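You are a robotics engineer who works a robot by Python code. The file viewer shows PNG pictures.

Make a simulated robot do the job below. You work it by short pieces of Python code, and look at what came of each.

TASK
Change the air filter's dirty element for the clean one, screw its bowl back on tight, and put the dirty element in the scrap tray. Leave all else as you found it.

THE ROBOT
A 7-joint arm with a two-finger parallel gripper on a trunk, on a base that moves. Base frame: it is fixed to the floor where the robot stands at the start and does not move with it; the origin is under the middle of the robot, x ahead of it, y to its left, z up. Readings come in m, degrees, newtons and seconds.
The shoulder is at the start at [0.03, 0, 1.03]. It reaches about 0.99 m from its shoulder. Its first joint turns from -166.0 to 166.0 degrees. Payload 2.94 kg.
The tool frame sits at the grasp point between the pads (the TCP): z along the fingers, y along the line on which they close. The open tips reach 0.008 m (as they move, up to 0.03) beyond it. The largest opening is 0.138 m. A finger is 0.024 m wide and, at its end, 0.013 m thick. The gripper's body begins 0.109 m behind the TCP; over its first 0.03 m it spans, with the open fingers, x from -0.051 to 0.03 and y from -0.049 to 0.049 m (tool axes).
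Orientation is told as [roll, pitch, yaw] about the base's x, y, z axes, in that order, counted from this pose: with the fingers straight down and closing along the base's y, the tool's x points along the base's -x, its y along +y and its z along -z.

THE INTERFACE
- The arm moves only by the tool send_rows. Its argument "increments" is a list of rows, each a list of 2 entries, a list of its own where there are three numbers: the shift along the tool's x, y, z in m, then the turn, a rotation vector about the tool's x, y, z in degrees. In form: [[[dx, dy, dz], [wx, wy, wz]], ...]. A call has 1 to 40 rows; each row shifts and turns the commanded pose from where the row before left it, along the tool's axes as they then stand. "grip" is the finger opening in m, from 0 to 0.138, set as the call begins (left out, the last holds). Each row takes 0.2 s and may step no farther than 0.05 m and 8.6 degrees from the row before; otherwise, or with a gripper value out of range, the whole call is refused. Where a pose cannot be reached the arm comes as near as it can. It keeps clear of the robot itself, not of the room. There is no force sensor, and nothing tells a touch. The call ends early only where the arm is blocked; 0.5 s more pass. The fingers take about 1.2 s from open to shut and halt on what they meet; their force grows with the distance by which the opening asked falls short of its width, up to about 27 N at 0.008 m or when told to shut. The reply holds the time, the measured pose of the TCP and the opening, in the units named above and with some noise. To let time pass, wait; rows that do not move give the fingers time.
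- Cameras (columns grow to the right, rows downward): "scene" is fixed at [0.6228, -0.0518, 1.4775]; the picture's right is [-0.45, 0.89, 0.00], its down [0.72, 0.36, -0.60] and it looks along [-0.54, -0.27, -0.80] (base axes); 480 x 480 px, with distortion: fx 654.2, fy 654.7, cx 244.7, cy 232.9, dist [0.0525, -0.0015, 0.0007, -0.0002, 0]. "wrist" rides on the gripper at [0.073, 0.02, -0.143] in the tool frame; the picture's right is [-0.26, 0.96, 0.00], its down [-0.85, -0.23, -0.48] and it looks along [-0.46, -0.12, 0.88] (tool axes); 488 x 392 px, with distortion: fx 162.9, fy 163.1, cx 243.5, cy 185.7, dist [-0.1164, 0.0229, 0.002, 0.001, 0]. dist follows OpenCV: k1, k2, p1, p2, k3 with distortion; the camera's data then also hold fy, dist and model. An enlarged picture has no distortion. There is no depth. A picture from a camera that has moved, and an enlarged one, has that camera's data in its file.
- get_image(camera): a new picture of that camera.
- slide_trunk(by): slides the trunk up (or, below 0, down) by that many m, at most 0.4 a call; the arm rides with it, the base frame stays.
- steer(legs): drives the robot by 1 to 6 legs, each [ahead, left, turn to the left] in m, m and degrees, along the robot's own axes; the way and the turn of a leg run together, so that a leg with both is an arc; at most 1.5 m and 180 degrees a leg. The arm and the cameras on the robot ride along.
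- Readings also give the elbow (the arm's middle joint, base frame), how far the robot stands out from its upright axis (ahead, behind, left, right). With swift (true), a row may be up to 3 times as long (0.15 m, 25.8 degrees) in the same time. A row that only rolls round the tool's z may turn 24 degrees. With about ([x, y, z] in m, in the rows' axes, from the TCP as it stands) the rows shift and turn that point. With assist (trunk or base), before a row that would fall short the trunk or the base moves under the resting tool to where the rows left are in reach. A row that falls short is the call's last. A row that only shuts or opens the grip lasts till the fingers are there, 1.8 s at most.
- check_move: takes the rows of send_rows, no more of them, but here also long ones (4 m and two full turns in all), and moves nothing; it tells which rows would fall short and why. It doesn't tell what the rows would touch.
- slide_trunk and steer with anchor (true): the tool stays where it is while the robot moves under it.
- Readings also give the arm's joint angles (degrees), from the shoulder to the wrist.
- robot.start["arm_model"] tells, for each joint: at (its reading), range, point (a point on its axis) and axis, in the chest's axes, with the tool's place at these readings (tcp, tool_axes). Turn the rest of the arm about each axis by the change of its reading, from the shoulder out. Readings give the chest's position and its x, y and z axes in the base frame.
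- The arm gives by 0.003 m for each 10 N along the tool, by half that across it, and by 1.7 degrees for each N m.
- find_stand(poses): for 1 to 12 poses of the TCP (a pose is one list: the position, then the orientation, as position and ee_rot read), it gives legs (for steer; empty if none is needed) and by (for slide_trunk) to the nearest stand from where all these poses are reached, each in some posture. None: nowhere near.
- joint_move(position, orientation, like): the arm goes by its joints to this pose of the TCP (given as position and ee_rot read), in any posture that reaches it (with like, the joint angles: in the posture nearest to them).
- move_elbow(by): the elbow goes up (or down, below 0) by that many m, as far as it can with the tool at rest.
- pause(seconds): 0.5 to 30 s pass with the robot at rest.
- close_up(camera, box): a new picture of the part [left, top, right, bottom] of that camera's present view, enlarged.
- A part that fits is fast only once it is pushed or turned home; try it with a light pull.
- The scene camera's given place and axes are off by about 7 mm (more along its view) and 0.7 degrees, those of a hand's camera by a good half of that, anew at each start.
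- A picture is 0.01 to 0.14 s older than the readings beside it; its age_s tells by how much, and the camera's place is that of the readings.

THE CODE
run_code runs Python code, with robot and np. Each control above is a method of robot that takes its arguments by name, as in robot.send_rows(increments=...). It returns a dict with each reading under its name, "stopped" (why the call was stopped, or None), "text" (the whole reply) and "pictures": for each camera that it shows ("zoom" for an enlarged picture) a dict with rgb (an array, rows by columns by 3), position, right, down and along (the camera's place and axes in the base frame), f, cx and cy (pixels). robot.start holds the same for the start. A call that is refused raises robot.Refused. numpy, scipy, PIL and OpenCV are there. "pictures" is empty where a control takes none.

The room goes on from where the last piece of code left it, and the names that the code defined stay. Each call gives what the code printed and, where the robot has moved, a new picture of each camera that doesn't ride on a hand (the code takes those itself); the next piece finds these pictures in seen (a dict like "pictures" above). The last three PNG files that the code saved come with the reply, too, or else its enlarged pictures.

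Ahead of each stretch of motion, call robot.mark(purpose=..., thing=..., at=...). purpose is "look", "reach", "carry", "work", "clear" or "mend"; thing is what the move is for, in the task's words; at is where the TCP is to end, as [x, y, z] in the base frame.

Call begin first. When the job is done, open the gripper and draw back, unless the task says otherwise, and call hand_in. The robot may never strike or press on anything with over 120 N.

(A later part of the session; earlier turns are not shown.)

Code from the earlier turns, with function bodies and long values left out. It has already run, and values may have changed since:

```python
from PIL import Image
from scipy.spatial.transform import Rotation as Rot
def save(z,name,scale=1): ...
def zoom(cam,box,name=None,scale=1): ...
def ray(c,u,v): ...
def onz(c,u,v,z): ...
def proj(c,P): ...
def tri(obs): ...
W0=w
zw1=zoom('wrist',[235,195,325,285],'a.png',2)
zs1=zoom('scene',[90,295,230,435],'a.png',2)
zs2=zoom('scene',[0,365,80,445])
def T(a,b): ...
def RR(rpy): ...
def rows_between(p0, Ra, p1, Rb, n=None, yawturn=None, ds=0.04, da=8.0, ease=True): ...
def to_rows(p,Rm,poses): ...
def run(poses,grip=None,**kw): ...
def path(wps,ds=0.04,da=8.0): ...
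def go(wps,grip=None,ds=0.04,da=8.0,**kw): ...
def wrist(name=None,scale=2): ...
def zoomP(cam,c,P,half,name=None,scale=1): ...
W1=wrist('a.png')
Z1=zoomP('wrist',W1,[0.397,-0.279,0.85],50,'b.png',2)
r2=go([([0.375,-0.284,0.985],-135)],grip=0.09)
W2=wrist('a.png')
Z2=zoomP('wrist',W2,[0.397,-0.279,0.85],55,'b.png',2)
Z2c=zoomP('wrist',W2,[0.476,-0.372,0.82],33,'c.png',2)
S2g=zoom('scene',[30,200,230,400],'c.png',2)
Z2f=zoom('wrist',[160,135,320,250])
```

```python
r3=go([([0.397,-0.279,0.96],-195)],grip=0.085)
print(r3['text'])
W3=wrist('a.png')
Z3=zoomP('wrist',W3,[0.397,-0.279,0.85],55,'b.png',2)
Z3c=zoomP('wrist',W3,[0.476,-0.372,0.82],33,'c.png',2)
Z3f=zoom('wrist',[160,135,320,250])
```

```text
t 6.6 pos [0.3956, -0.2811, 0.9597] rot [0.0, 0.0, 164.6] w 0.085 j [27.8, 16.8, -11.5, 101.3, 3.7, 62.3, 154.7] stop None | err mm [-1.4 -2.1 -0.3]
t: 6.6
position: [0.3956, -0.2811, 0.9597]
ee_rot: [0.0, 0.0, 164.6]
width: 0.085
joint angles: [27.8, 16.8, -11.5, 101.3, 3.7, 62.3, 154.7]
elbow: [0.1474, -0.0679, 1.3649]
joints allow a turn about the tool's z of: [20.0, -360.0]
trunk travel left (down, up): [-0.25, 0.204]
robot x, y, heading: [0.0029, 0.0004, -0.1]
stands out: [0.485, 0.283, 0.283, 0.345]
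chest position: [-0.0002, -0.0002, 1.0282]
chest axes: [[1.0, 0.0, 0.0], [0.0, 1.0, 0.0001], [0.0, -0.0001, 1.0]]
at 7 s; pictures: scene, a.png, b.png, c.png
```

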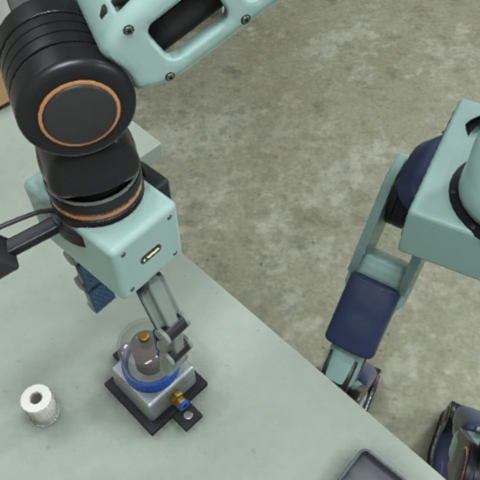

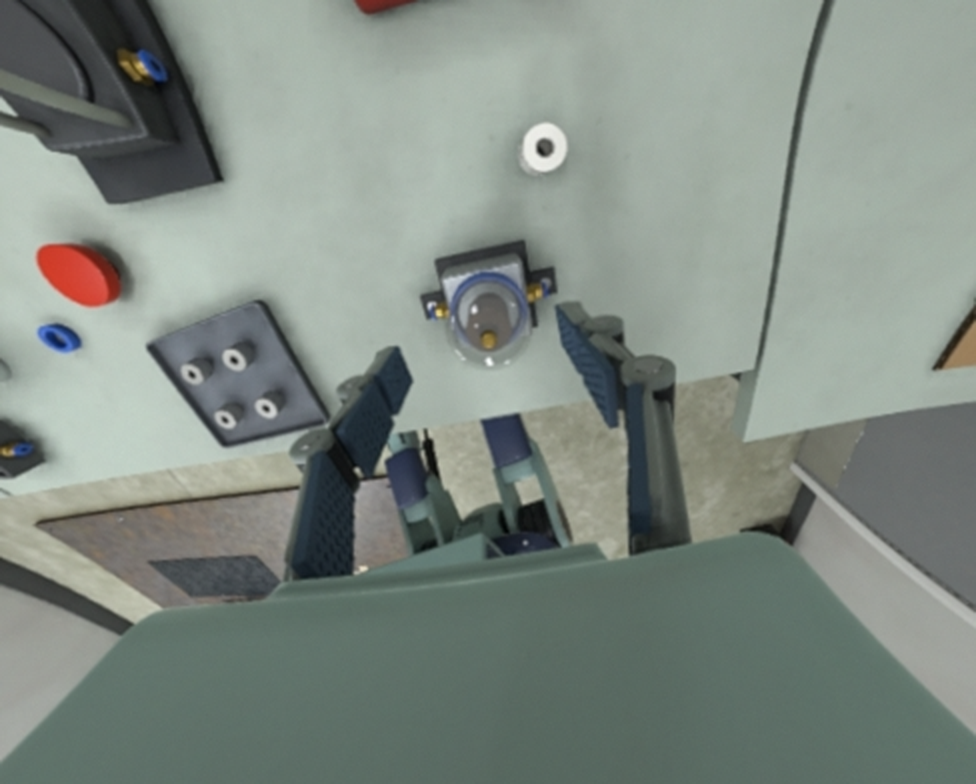

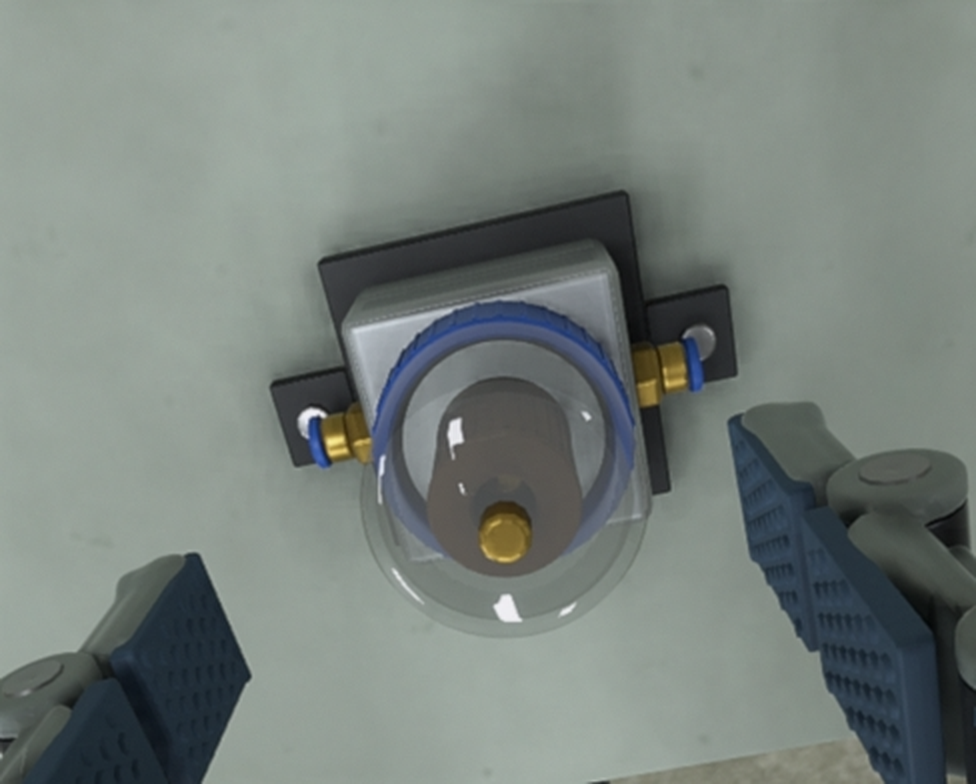

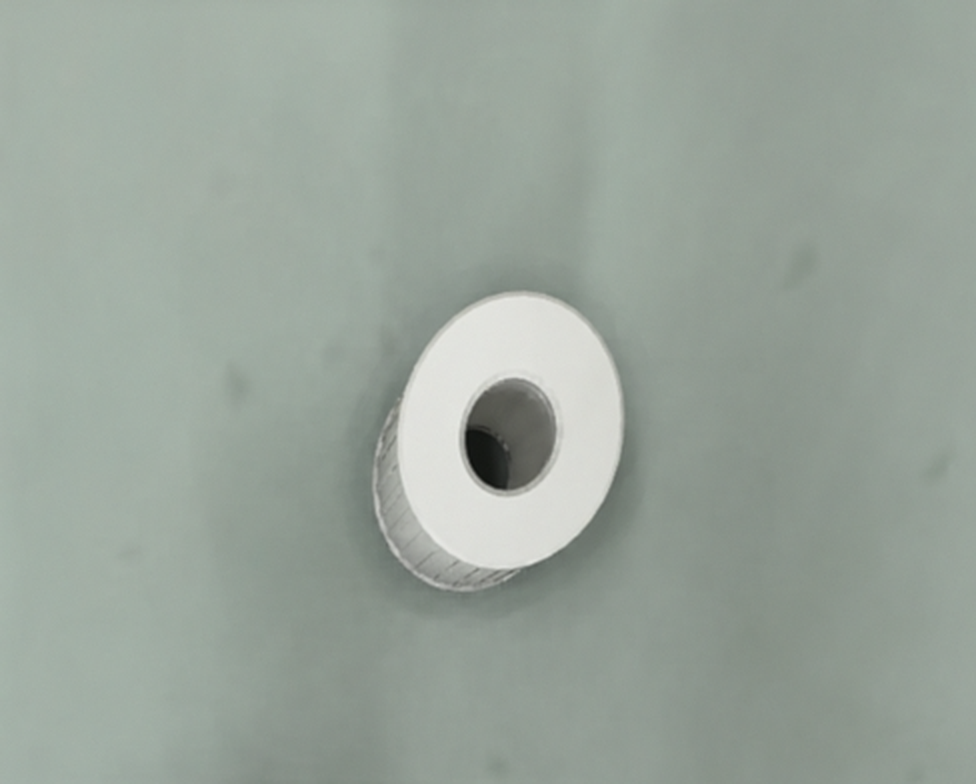

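```python
from scipy.optimize import least_squares
def h(u,v,s=2): return ((u+.5)/s-.5,(v+.5)/s-.5)
# obs: name -> list of (view id, picture, u, v)
OBS={
'brass':[('s',zs1,*h(367,278)),(0,zw1,*h(606,543)),(1,Z1,*h(492,487)),(2,Z2,*h(460,515)),(3,Z3,*h(505,538))],
'B':[('s',zs1,*h(805,601)),(0,zw1,*h(655,192)),(1,Z1,*h(329,160)),(2,Z2,*h(266,401))],
'C':[('s',zs1,*h(427,945)),(1,Z1,*h(573,314)),(2,Z2,*h(475,189)),(3,Z3,*h(319,265))],
'D':[('s',zs1,*h(100,605)),(2,Z2,*h(662,422)),(3,Z3,*h(628,194))],
'E':[(1,Z1,*h(171,431)),(3,Z3,*h(669,491)),(0,zw1,*h(417,183))],
'F':[('s',zs1,*h(673,824)),(0,zw1,*h(669,286)),(1,Z1,*h(487,190)),(2,Z2,*h(330,260)),(3,Z3,*h(313,423))],
'F2':[(0,zw1,*h(370,273)),(3,Z3,*h(699,343))],
'G':[('s',zs1,*h(771,826)),(1,Z1,*h(467,133)),(2,Z2,*h(279,264)),(3,Z3,*h(294,466))],
'H':[('s',zs1,*h(662,926)),(1,Z1,*h(541,180)),(2,Z2,*h(340,199)),(3,Z3,*h(271,385))],
'I':[('s',zs1,*h(155,409)),(1,Z1,*h(280,574)),(2,Z2,*h(630,540)),(3,Z3,*h(727,287)),(0,zw1,*h(337,290))],
'J':[(1,Z1,*h(213,538)),(2,Z2,*h(571,589)),(3,Z3,*h(737,376))],
'clean':[('s',zs2,214,198),(0,zw1,*h(321,546)),(2,Z2c,*h(461,472)),(3,Z3c,*h(510,435))],
'spot1':[(2,Z2c,*h(370,204)),(3,Z3c,*h(235,385))],
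'spot2':[(2,Z2c,*h(596,605)),(3,Z3c,*h(935,464))],
'dirty':[('s',zs1,*h(383,336)),(0,zw1,*h(591,497)),(2,Z2,*h(461,495)),(3,Z3,*h(505,507))],
}
def corr(c,d,dv=None):
    M=np.stack([c['right'],c['down'],c['along']],1); U,_,Vt=np.linalg.svd(M); M=U@Vt
    pos=np.array(c['position'])+M@d[:3]; M2=M@Rot.from_rotvec(d[3:]).as_matrix()
    if dv is not None: pos=pos+dv[:3]; M2=Rot.from_rotvec(dv[3:]).as_matrix()@M2
    o=dict(c); o.update(position=pos,right=M2[:,0],down=M2[:,1],along=M2[:,2]); return o
def BA(OBS,verbose=True):
    names=list(OBS); views=sorted({o[0] for n in names for o in OBS[n] if o[0]!='s'})
    P0=np.array([tri([o[1:] for o in OBS[n]])[0] for n in names])
    def unpack(x): return x[:6],x[6:12],x[12:12+6*len(views)].reshape(-1,6),x[12+6*len(views):].reshape(-1,3)
    def res(x,det=False):
        dw,ds,dv,P=unpack(x); r=[];D=[]
        for n,Pn in zip(names,P):
            for vid,c,u,v in OBS[n]:
                cc=corr(c,ds) if vid=='s' else corr(c,dw,dv[views.index(vid)])
                e=proj(cc,Pn)[0]-[u,v]; r+=list(e/0.8); D.append((n,vid,np.round(e,1)))
        if det: return D
        r+=list(dw[:3]/0.003)+list(dw[3:]/np.radians(0.35))+list(ds[:3]/0.007)+list(ds[3:]/np.radians(0.6))
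        r+=list((dv/np.array([.0004]*3+[np.radians(0.06)]*3)).ravel())
        return np.array(r)
    x0=np.concatenate([np.zeros(12+6*len(views)),P0.ravel()])
    s=least_squares(res,x0,loss='soft_l1',x_scale=0.001)
    dw,ds,dv,P=unpack(s.x); C=np.linalg.inv(s.jac.T@s.jac); sd=np.sqrt(np.diag(C))
    if verbose:
        print('cost',s.cost,'wrist',np.round(dw[:3]*1e3,1),np.round(np.degrees(dw[3:]),2),'sd',np.round(sd[:3]*1e3,1),'scene',np.round(ds[:3]*1e3,1),np.round(np.degrees(ds[3:]),2))
        print(np.round(dv[:,:3]*1e3,2),np.round(np.degrees(dv[:,3:]),2))
        for n,Pn,sn in zip(names,P,unpack(sd)[3]): print(n,np.round(Pn,4),np.round(sn*1e3,1))
        print([d for d in res(s.x,True) if np.abs(d[2]).max()>1.2])
    return dw,ds,dict(zip(views,dv)),dict(zip(names,P))
dw,dsn,dv,PT=BA(OBS)
```

```text
cost 138.85145955158526 wrist [3.2 5.1 1.6] [ 0.18  0.14 -0.15] sd [0.8 2.1 3.3] scene [ 1.2 -7.3  4.8] [ 0.61 -0.34  0.35]
[[-0.07  0.1  -0.1 ]
 [ 0.17 -0.25  0.33]
 [-0.09  0.25  0.09]
 [ 0.02 -0.09 -0.31]] [[ 0.01  0.02  0.01]
 [-0.03 -0.02 -0.  ]
 [ 0.02  0.   -0.03]
 [-0.01 -0.    0.03]]
brass [ 0.3869 -0.2813  0.9209] [0.5 0.5 4.2]
B [ 0.362  -0.2318  0.8156] [0.6 0.7 4.5]
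C [ 0.4365 -0.2564  0.8164] [0.8 0.7 4.5]
D [ 0.4122 -0.3313  0.8162] [0.7 0.7 4.7]
E [ 0.3375 -0.3062  0.816 ] [0.5 0.5 4.5]
F [ 0.4036 -0.2318  0.8173] [0.7 0.8 4.5]
F2 [ 0.3709 -0.3307  0.8176] [0.6 0.5 4.5]
G [ 0.3955 -0.2197  0.8122] [0.7 0.8 4.6]
H [ 0.4173 -0.2269  0.8132] [0.8 0.8 4.5]
I [ 0.379  -0.3432  0.8143] [0.5 0.5 4.5]
J [ 0.3569 -0.3358  0.8136] [0.5 0.6 4.7]
clean [ 0.4654 -0.3711  0.8486] [0.9 0.8 4.5]
spot1 [ 0.4934 -0.3453  0.8119] [1.2 0.9 5.1]
spot2 [ 0.4367 -0.4058  0.8825] [0.8 1.2 4.7]
dirty [ 0.3871 -0.2811  0.9055] [0.6 0.5 4.2]
[('E', 0, array([ 2.8, -0.5])), ('G', 3, array([ 1.3, -1. ])), ('spot2', 2, array([-0.2, 96.5]))]
at 7 s; pictures: none, as the robot has not moved
```

```python
OBS.pop('spot2'); OBS['E']=OBS['E'][:2]
dw,dsn,dv,PT=BA(OBS)
save(Z3f,'a.png',2); save(Z2f,'b.png',2)
im=Image.fromarray(W0['rgb']).crop((140,130,380,260)).resize((240*5,130*5),Image.LANCZOS); im.save('c.png')
```

```text
cost 14.798415260046319 wrist [3.5 5.  1.7] [ 0.21  0.08 -0.16] sd [0.8 2.1 3.3] scene [ 0.9 -7.6  4.2] [ 0.57 -0.31  0.36]
[[-0.06  0.09 -0.07]
 [ 0.15 -0.25  0.32]
 [-0.05  0.26  0.04]
 [-0.01 -0.09 -0.27]] [[ 0.01  0.02  0.01]
 [-0.03 -0.02 -0.01]
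 [ 0.02  0.01 -0.01]
 [-0.01 -0.01  0.01]]
brass [ 0.3869 -0.2813  0.9206] [0.5 0.5 4.2]
B [ 0.3621 -0.2317  0.815 ] [0.6 0.7 4.6]
C [ 0.4366 -0.2563  0.8158] [0.8 0.7 4.6]
D [ 0.4122 -0.3313  0.8156] [0.7 0.7 4.8]
E [ 0.3374 -0.306   0.8152] [0.5 0.5 4.8]
F [ 0.4037 -0.2317  0.8167] [0.7 0.8 4.6]
F2 [ 0.3709 -0.3308  0.8172] [0.6 0.5 4.5]
G [ 0.3956 -0.2196  0.8116] [0.7 0.8 4.7]
H [ 0.4174 -0.2268  0.8126] [0.8 0.8 4.6]
I [ 0.3791 -0.3432  0.8138] [0.5 0.5 4.6]
J [ 0.3569 -0.3358  0.813 ] [0.5 0.6 4.8]
clean [ 0.4655 -0.3712  0.848 ] [0.9 0.8 4.5]
spot1 [ 0.4937 -0.3455  0.8107] [1.2 0.9 5.2]
dirty [ 0.3871 -0.2811  0.9051] [0.6 0.5 4.3]
[('G', 3, array([ 1.3, -1. ]))]
at 7 s; pictures: a.png, b.png, c.png
```

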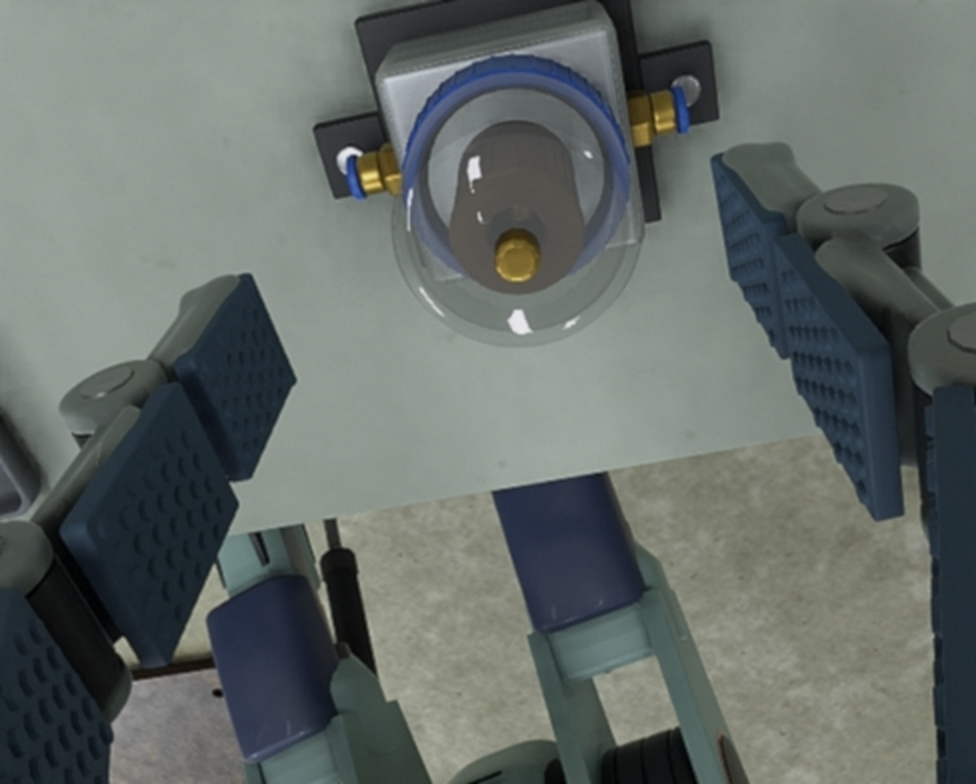

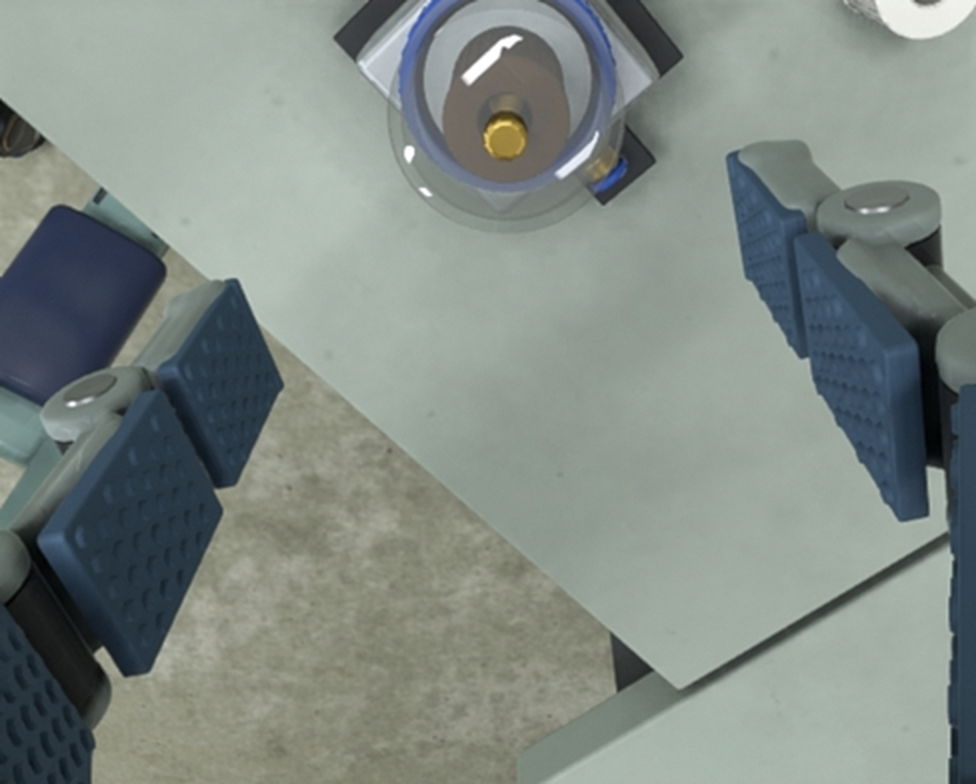

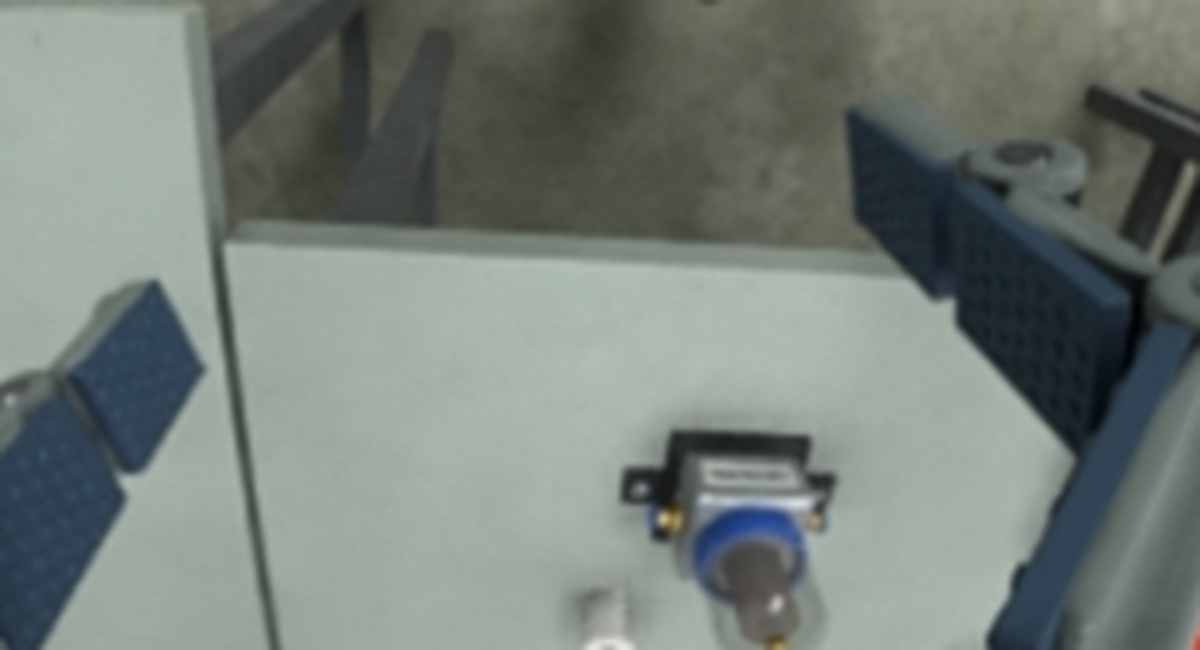

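```python
def toolcam(c,r):
    Rm=RR(r['ee_rot']);p=np.array(r['position']);cc=corr(c,dw);o=dict(cc)
    o['position']=Rm.T@(cc['position']-p)
    for k in('right','down','along'):o[k]=Rm.T@cc[k]
    return o
def ony(c,u,v,y):
    o,d=ray(c,u,v);return o+d*(y-o[1])/d[1]
def onx(c,u,v,x):
    o,d=ray(c,u,v);return o+d*(x-o[0])/d[0]
tc=toolcam(Z3f,r3);print(tc['position'])
for n,uv,s in[('L tip near',(250,274),-1),('L tip far',(297,380),-1),('L base near',(182,368),-1),('L base far',(250,476),-1),('R tip near',(711,160),1),('R tip far',(729,274),1),('R base near',(775,225),1),('R base far',(781,357),1),('Lmid top near',(75,528),-1),('Lmid top far',(166,662),-1),('Lmid low far',(238,505),-1)]:
    print(n,np.round(ony(tc,*h(*uv),s*0.0425)*1e3,1), np.round(onx(tc,*h(*uv),0.012 if 'near' in n else -0.012)*1e3,1))
tc=toolcam(W0,robot.start)
for n,uv,s in[('L tip near',(158,280),-1),('L tip far',(205,369),-1),('R tip near',(846,110),1),('R tip far',(855,217),1)]:
    u,v=h(*uv,5);print(n,np.round(ony(tc,u+140,v+130,s*0.069)*1e3,1),np.round(onx(tc,u+140,v+130,0.012 if 'near' in n else -0.012)*1e3,1))
# scene/wrist triangulation of pad tip corners at stop 2
Rm=RR(r2['ee_rot']);p=np.array(r2['position'])
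for n,a,b in[('R',(299,595),(727,157)),('L',(772,462),(237,280))]:
    P,e=tri([(corr(S2g,dsn),*h(*a)),(corr(Z2f,dw,dv[2]),*h(*b))]);print(n,np.round(Rm.T@(P-p)*1e3,1),np.round(np.array(e)*1e3,1))
from PIL import ImageDraw
def overlay(c,cc,circles,name,scale=2,pts=()):
    im=Image.fromarray(c['rgb']).resize((int(c['rgb'].shape[1]*scale),int(c['rgb'].shape[0]*scale)),Image.LANCZOS);d=ImageDraw.Draw(im)
    a=np.linspace(0,2*np.pi,73)
    for (ctr,r,col) in circles:
        P=np.array(ctr)+np.stack([r*np.cos(a),r*np.sin(a),0*a],1);uv=(proj(cc,P)+.5)*scale-.5
        for q in uv:d.ellipse([q[0]-1,q[1]-1,q[0]+1,q[1]+1],fill=col)
    for P in pts:
        q=(proj(cc,P)[0]+.5)*scale-.5;d.line([q[0]-5,q[1],q[0]+5,q[1]],fill='red');d.line([q[0],q[1]-5,q[0],q[1]+5],fill='red')
    im.save(name)
ax,ay=0.387,-0.2812
C=[((ax,ay,0.905),0.015,'yellow'),((ax,ay,0.853),0.015,'yellow'),((ax,ay,0.862),0.030,'red'),((ax,ay,0.847),0.030,'red'),((ax,ay,0.900),0.028,'lime'),((ax,ay,0.912),0.022,'cyan')]
overlay(zs1,corr(zs1,dsn),C,'a.png');overlay(zw1,corr(zw1,dw,dv[0]),C,'b.png');overlay(Z1,corr(Z1,dw,dv[1]),C,'c.png')
```

```text
[ 0.06711127  0.02068432 -0.14462867]
L tip near [ 12.4 -42.5  12.8] [ 12.  -42.9  13.8]
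L tip far [-10.8 -42.5  13.3] [-12.  -43.5  15.7]
L base near [ 14.2 -42.5 -25. ] [ 12.  -45.2 -19.9]
L base far [ -8.7 -42.5 -20.7] [-12.  -45.3 -15.3]
R tip near [ 8.6 42.5 22. ] [12.  41.2 12.4]
R tip far [-15.5  42.5  24.1] [-12.   41.6  17. ]
R base near [ 15.7  42.5 -28.6] [ 12.   44.1 -20.3]
R base far [-10.2  42.5 -18.7] [-12.   43.  -15.7]
Lmid top near [ 15.2 -42.5 -62.3] [ 12.  -46.3 -57.3]
Lmid top far [ -7.3 -42.5 -60.9] [-12.  -46.5 -55.6]
Lmid low far [ -8.7 -42.5 -28.3] [-12.  -45.3 -23.1]
L tip near [ 11.9 -69.   -2.5] [ 12.  -68.9  -2.7]
L tip far [-10.5 -69.   -2.4] [-12.  -70.7   0.3]
R tip near [10.6 69.  -0.1] [12.  67.8 -3.7]
R tip far [-11.8  69.    0.1] [-12.   69.1   0.5]
R [ 9.  45.5 20.7] [0. 0.]
L [ 11.5 -46.   16.3] [0.5 0.5]
at 7 s; pictures: a.png, b.png, c.png
```

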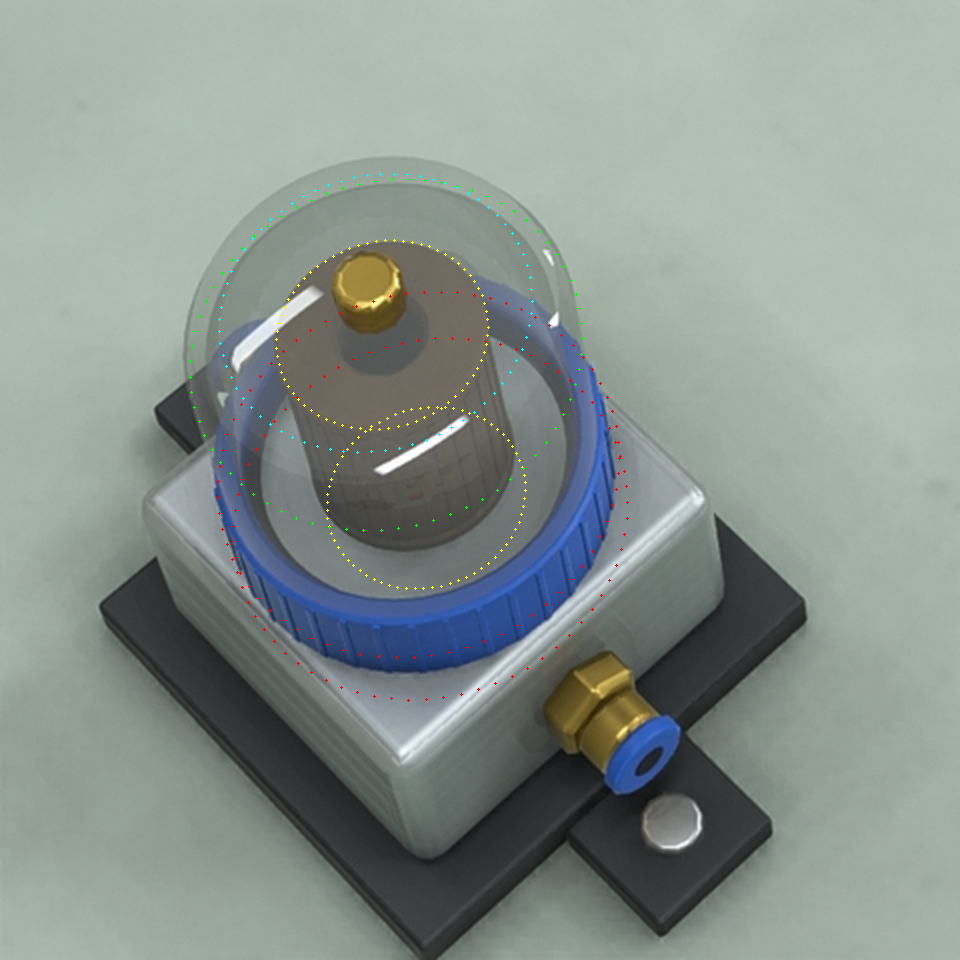

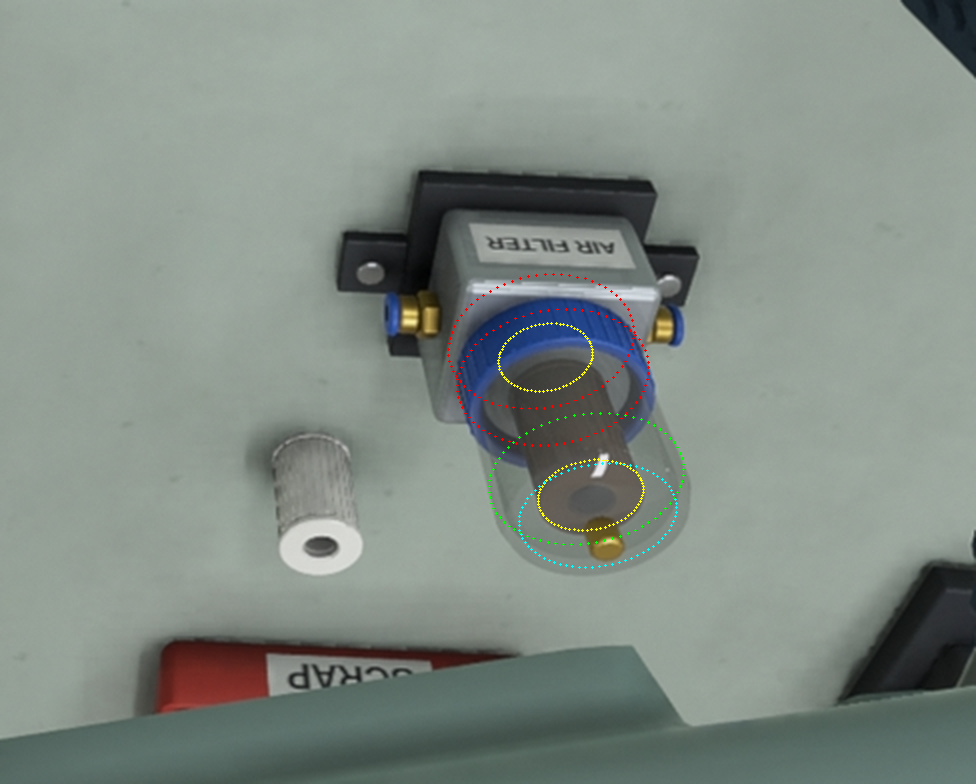

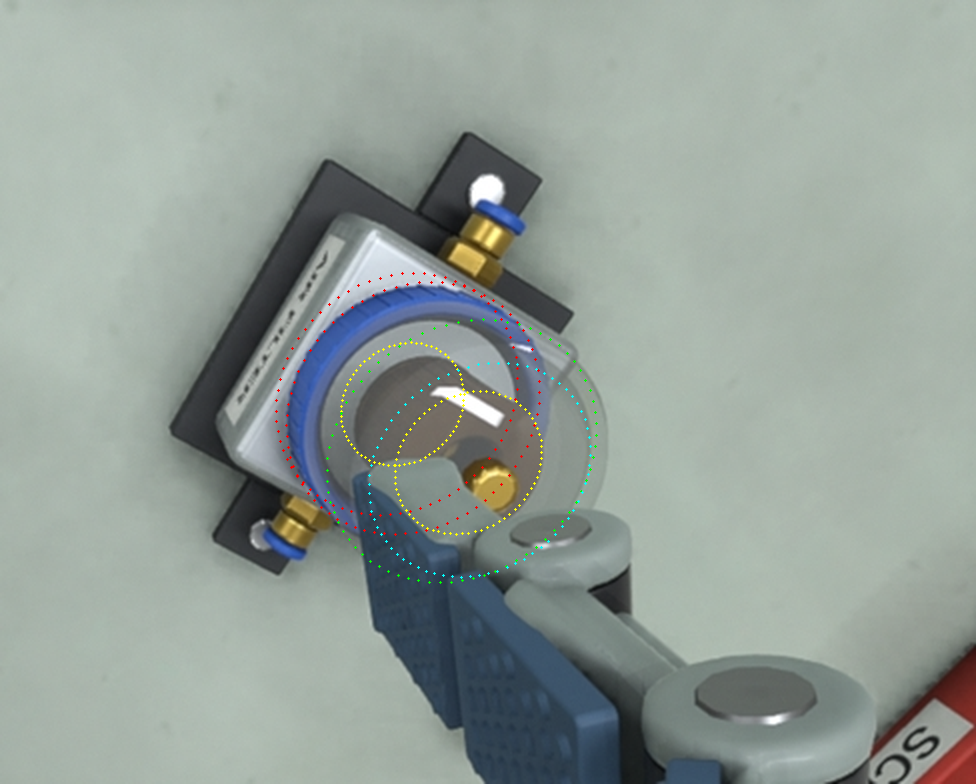

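```python
cs=corr(zs1,dsn);c0=corr(zw1,dw,dv[0]);c1=corr(Z1,dw,dv[1]);c2=corr(Z2,dw,dv[2]);c3=corr(Z3,dw,dv[3])
def fitcirc(obs,z0,r0,ctr=(ax,ay),free=False):
    def res(x):
        c=x[2:4] if free else np.array(ctr)
        return [np.linalg.norm(onz(cc,*h(u,v),x[0])[:2]-c)-x[1] for cc,pts in obs for u,v in pts]
    s=least_squares(res,[z0,r0]+(list(ctr) if free else []),x_scale=0.001);return np.round(s.x,4),np.round(np.array(s.fun)*1e3,1)
print('ring bottom',fitcirc([(cs,[(410,672),(300,640),(530,636)]),(c0,[(555,298),(500,312),(610,310)]),(c1,[(410,287),(320,335),(290,400)]),(c3,[(500,301)])],0.857,0.03))
print('ring top',fitcirc([(cs,[(405,620),(290,588),(530,580),(490,282)]),(c0,[(565,338),(520,464),(654,395)]),(c1,[(548,410),(430,303)]),(c2,[(460,576)])],0.874,0.03))
print('elem bottom',fitcirc([(cs,[(410,550),(340,527),(490,516)]),(c0,[(555,360)]),(c1,[(356,425),(420,357)]),(c2,[(463,388)]),(c3,[(505,378)])],0.865,0.015))
print('housing',tri([(cs,*h(403,757)),(c3,*h(352,330)),(c2,*h(472,260))]),tri([(cs,*h(698,495)),(c2,*h(297,432)),(c1,*h(376,228))]))
C=[((ax,ay,0.905),0.015,'yellow'),((ax,ay,0.865),0.015,'yellow'),((ax,ay,0.873),0.030,'red'),((ax,ay,0.857),0.030,'red'),((ax,ay,0.905),0.0285,'lime'),((ax,ay,0.912),0.024,'cyan')]
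overlay(zs1,cs,C,'a.png');overlay(zw1,c0,C,'b.png');overlay(Z3,c3,C,'c.png')
```

```text
ring bottom (array([0.8558, 0.0289]), array([ 0.5,  0.4,  0.8, -0.3,  0. , -0.3, -0.6, -0.3, -0.4,  0.3]))
ring top (array([0.8718, 0.0284]), array([ 0.2, -0.2,  1.2, -0.3, -0.2,  0.1,  0.1, -0. , -1.3,  0.5]))
elem bottom (array([0.8678, 0.0152]), array([ 0.5,  0.3,  0.6, -0.3, -0.5, -0.5, -0.2,  0.1]))
housing (array([ 0.42377211, -0.26279175,  0.85261111]), [np.float64(0.0001033469338138748), np.float64(0.00023754784324096166), np.float64(0.00016214312264116405)]) (array([ 0.36847631, -0.24393964,  0.85314254]), [np.float64(0.000399375512304851), np.float64(0.0003487178724924858), np.float64(0.0007295418632670005)])
at 7 s; pictures: a.png, b.png, c.png
```

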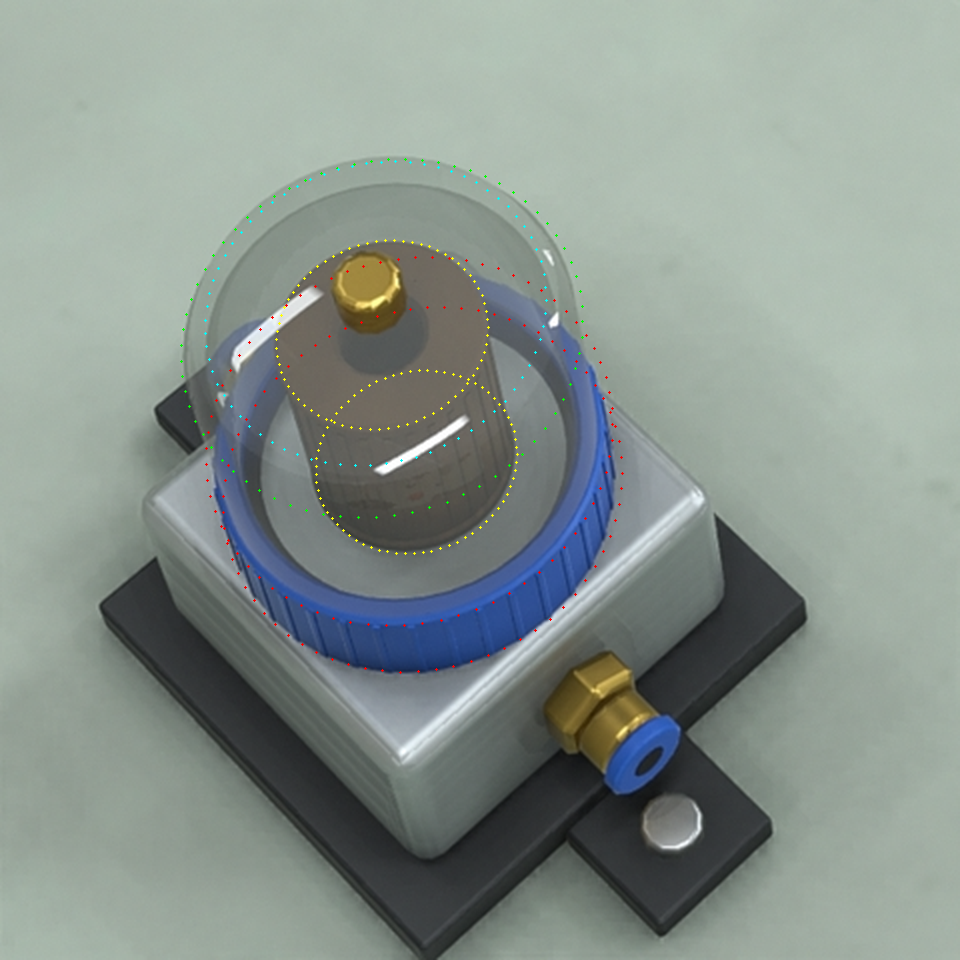

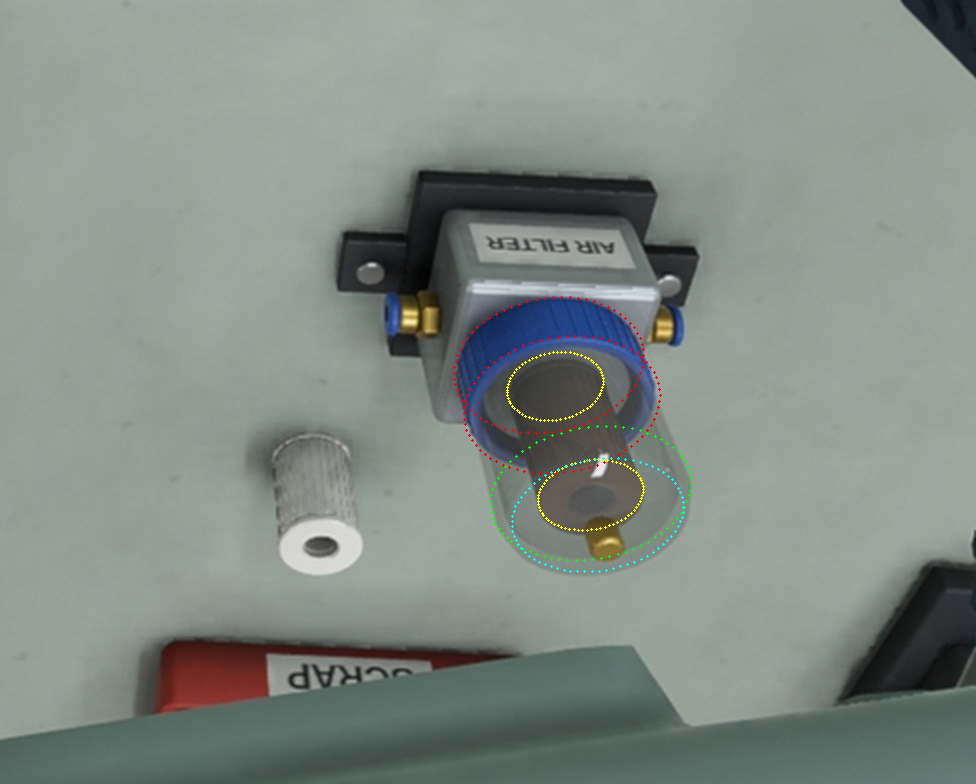

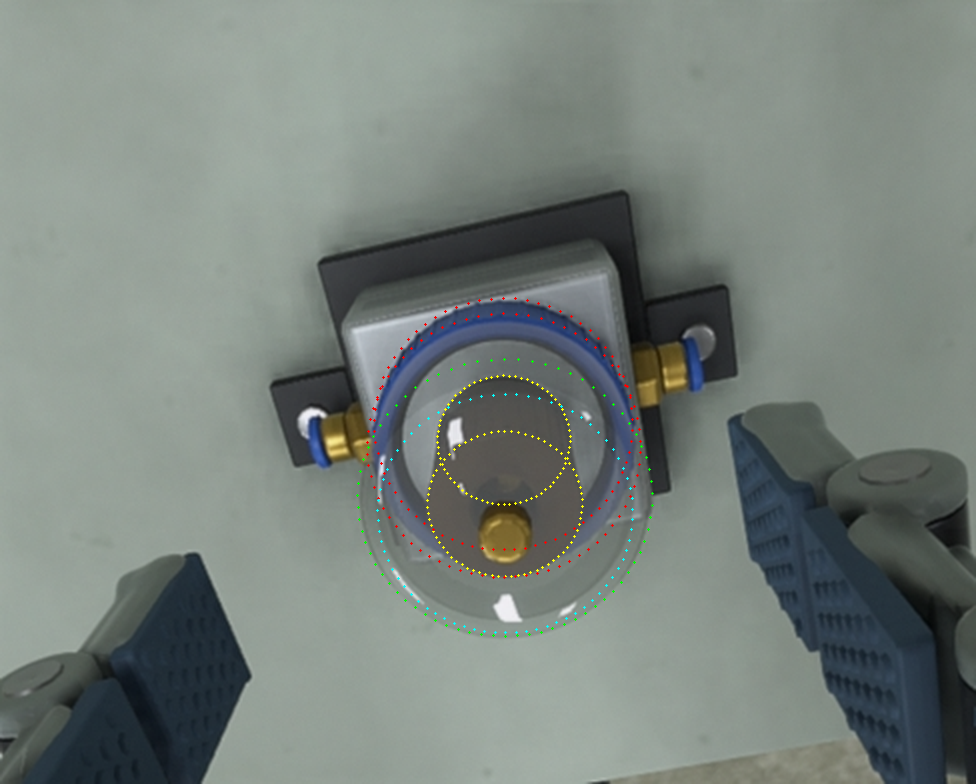

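```python
robot.mark(purpose='reach',thing="air filter's bowl",at=[ax,ay,0.885])
r4=go([([ax+0.0005,ay+0.001,0.935],-195,2),([ax+0.0005,ay+0.001,0.885],-195,3)])
W4=wrist()
Z4=zoomP('wrist',W4,[ax,ay,0.875],65)
c4=corr(Z4,dw)
C=[((ax,ay,0.905),0.015,'yellow'),((ax,ay,0.867),0.015,'yellow'),((ax,ay,0.872),0.0287,'red'),((ax,ay,0.856),0.0287,'red')]
overlay(Z4,c4,C,'a.png',pts=[PT[k] for k in ['brass','C','D','H','I','J','G']])
S4=zoom('scene',[90,295,230,435],'b.png',2)
```

```text
t 8.1 pos [0.3861, -0.2805, 0.8835] rot [-0.1, 0.0, 165.0] w 0.085 j [28.4, 21.6, -11.8, 108.2, 5.5, 50.8, 152.2] stop None | err mm [-1.4 -0.3 -1.5]
at 8 s; pictures: scene, a.png, b.png
```

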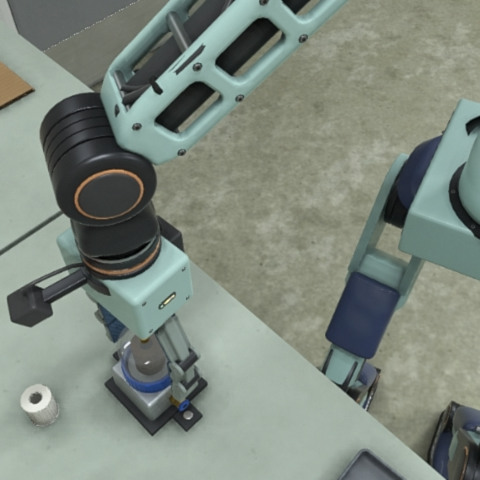

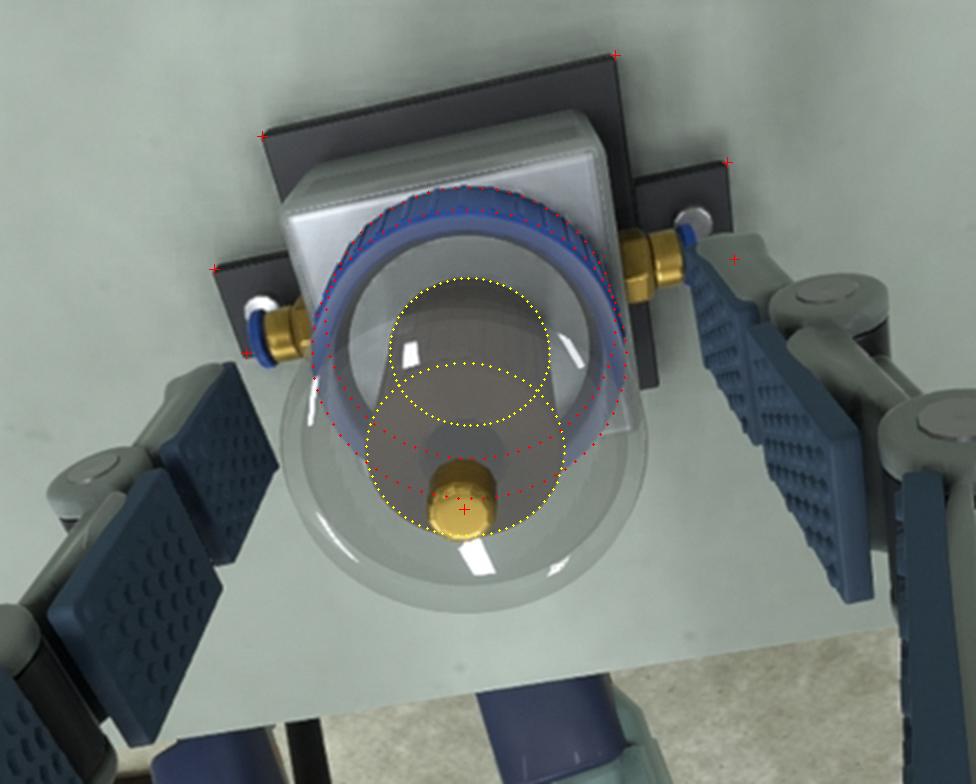

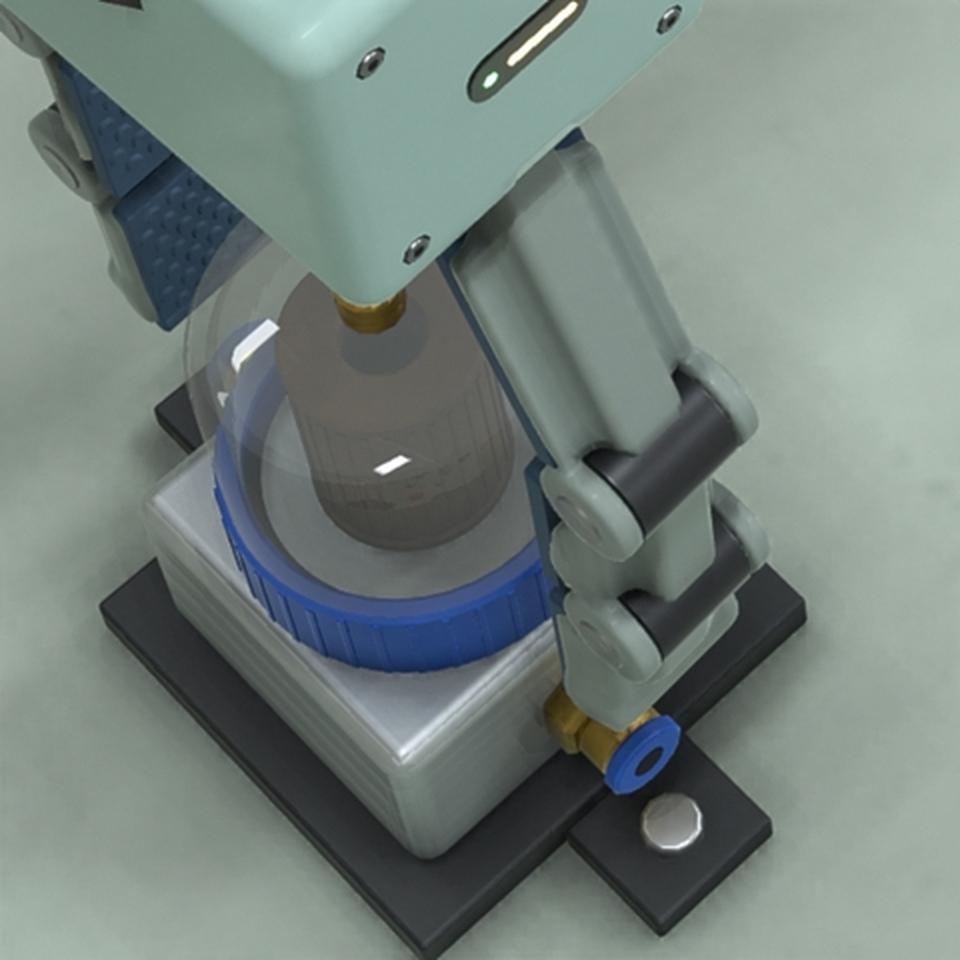

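```python
r5=go([([ax+0.0012,ay+0.0005,0.885],-195,1)],grip=0.0)
W5=wrist()
Z5=zoomP('wrist',W5,[ax,ay,0.875],65)
overlay(Z5,corr(Z5,dw),C,'a.png',pts=[PT[k] for k in ['brass','C','D','H','I','J','G']])
S5=zoom('scene',[90,295,230,435],'b.png',2)
```

```text
t 9.2 pos [0.3866, -0.2806, 0.8846] rot [-0.1, 0.0, 165.0] w 0.0574 j [28.4, 21.8, -11.8, 107.9, 5.5, 51.0, 152.2] stop None | err mm [-1.6  0.1 -0.4]
at 9 s; pictures: scene, a.png, b.png
```

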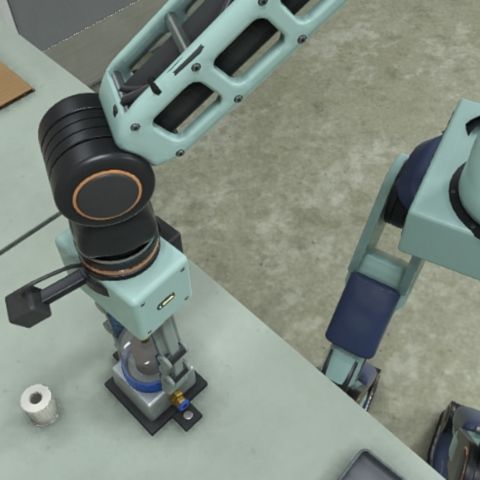

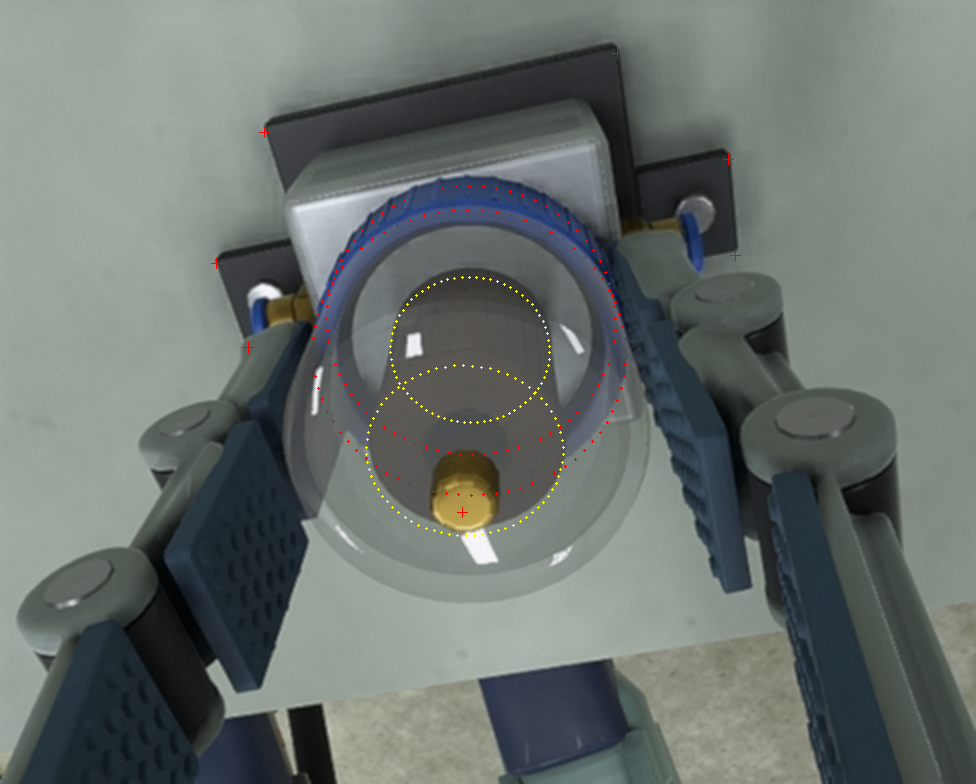

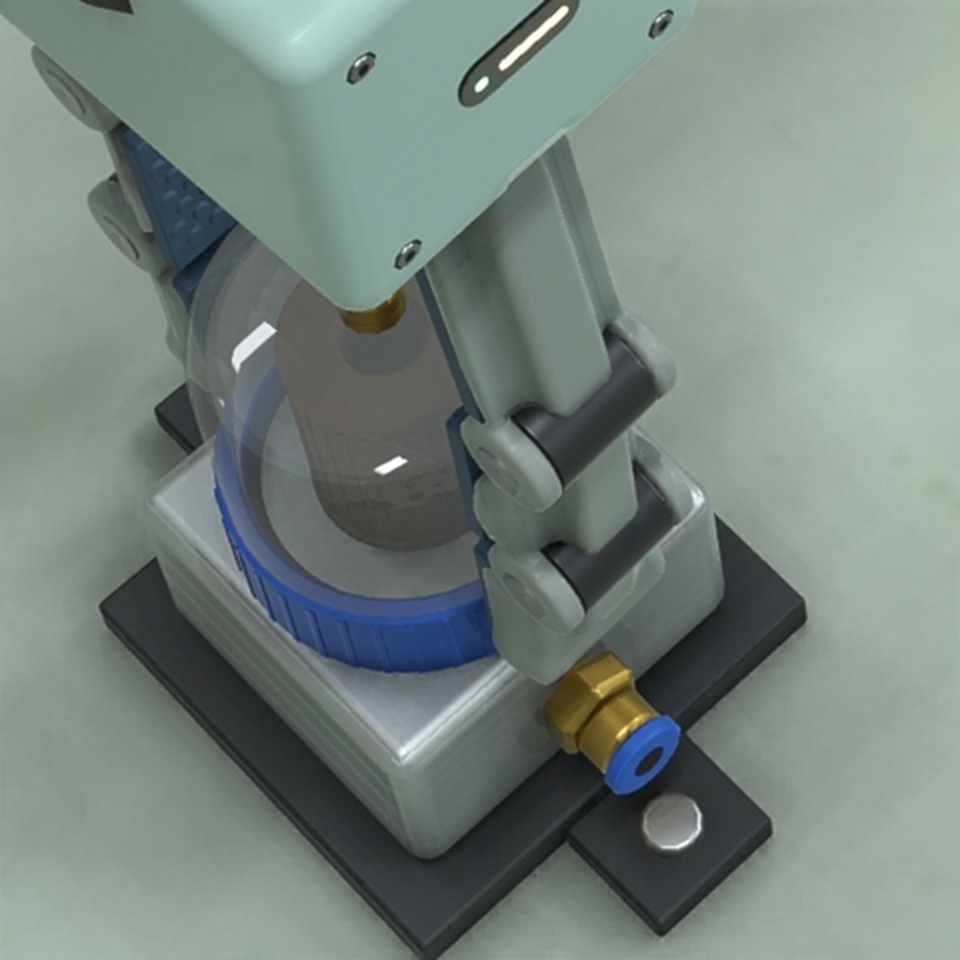

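```python
def sample(n=8):
    P=[];Rr=[];Cp=[]
    for i in range(n):
        r=robot.get_image(camera='wrist'); 
        Cp.append(r['pictures']['wrist']['position'])
        if 'position' in r: P.append(r['position']);Rr.append(r['ee_rot'])
    return np.array(P),np.array(Rr),np.array(Cp),r
P,Rr,Cp,r=sample(8);print(P,Rr,Cp,r['text'])
print(Z5['position'],Z4['position'],W5['position'],W4['position'])
```

```text
[] [] [[ 0.4536 -0.3204  1.0269]
 [ 0.4536 -0.3204  1.0269]
 [ 0.4536 -0.3204  1.0269]
 [ 0.4536 -0.3204  1.0269]
 [ 0.4536 -0.3204  1.0269]
 [ 0.4536 -0.3204  1.0269]
 [ 0.4536 -0.3204  1.0269]
 [ 0.4536 -0.3204  1.0269]] taken
[ 0.4536 -0.3204  1.0269] [ 0.4515 -0.3187  1.0275] [ 0.4536 -0.3204  1.0269] [ 0.4515 -0.3187  1.0275]
at 9 s; pictures: none, as the robot has not moved
```

```python
robot.mark(purpose='work',thing="air filter's bowl",at=[ax,ay,0.888])
bx,by=ax+0.0005,ay+0.0003
r6=go([([bx,by,0.886],-75)],da=8.0)
W6=wrist()
Z6=zoomP('wrist',W6,[ax,ay,0.875],65)
overlay(Z6,corr(Z6,dw),C,'a.png',pts=[PT[k] for k in ['brass','B','C','D','E','H','I','J','G']])
S6=zoom('scene',[90,295,230,435],'b.png',2)
```

```text
t 12.8 pos [0.3882, -0.2807, 0.8855] rot [0.0, -0.1, -75.0] w 0.0574 j [49.0, 21.6, 13.2, 108.2, -6.3, 50.7, 42.4] stop None | err mm [ 0.7  0.2 -0.5]
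at 13 s; pictures: scene, a.png, b.png
```

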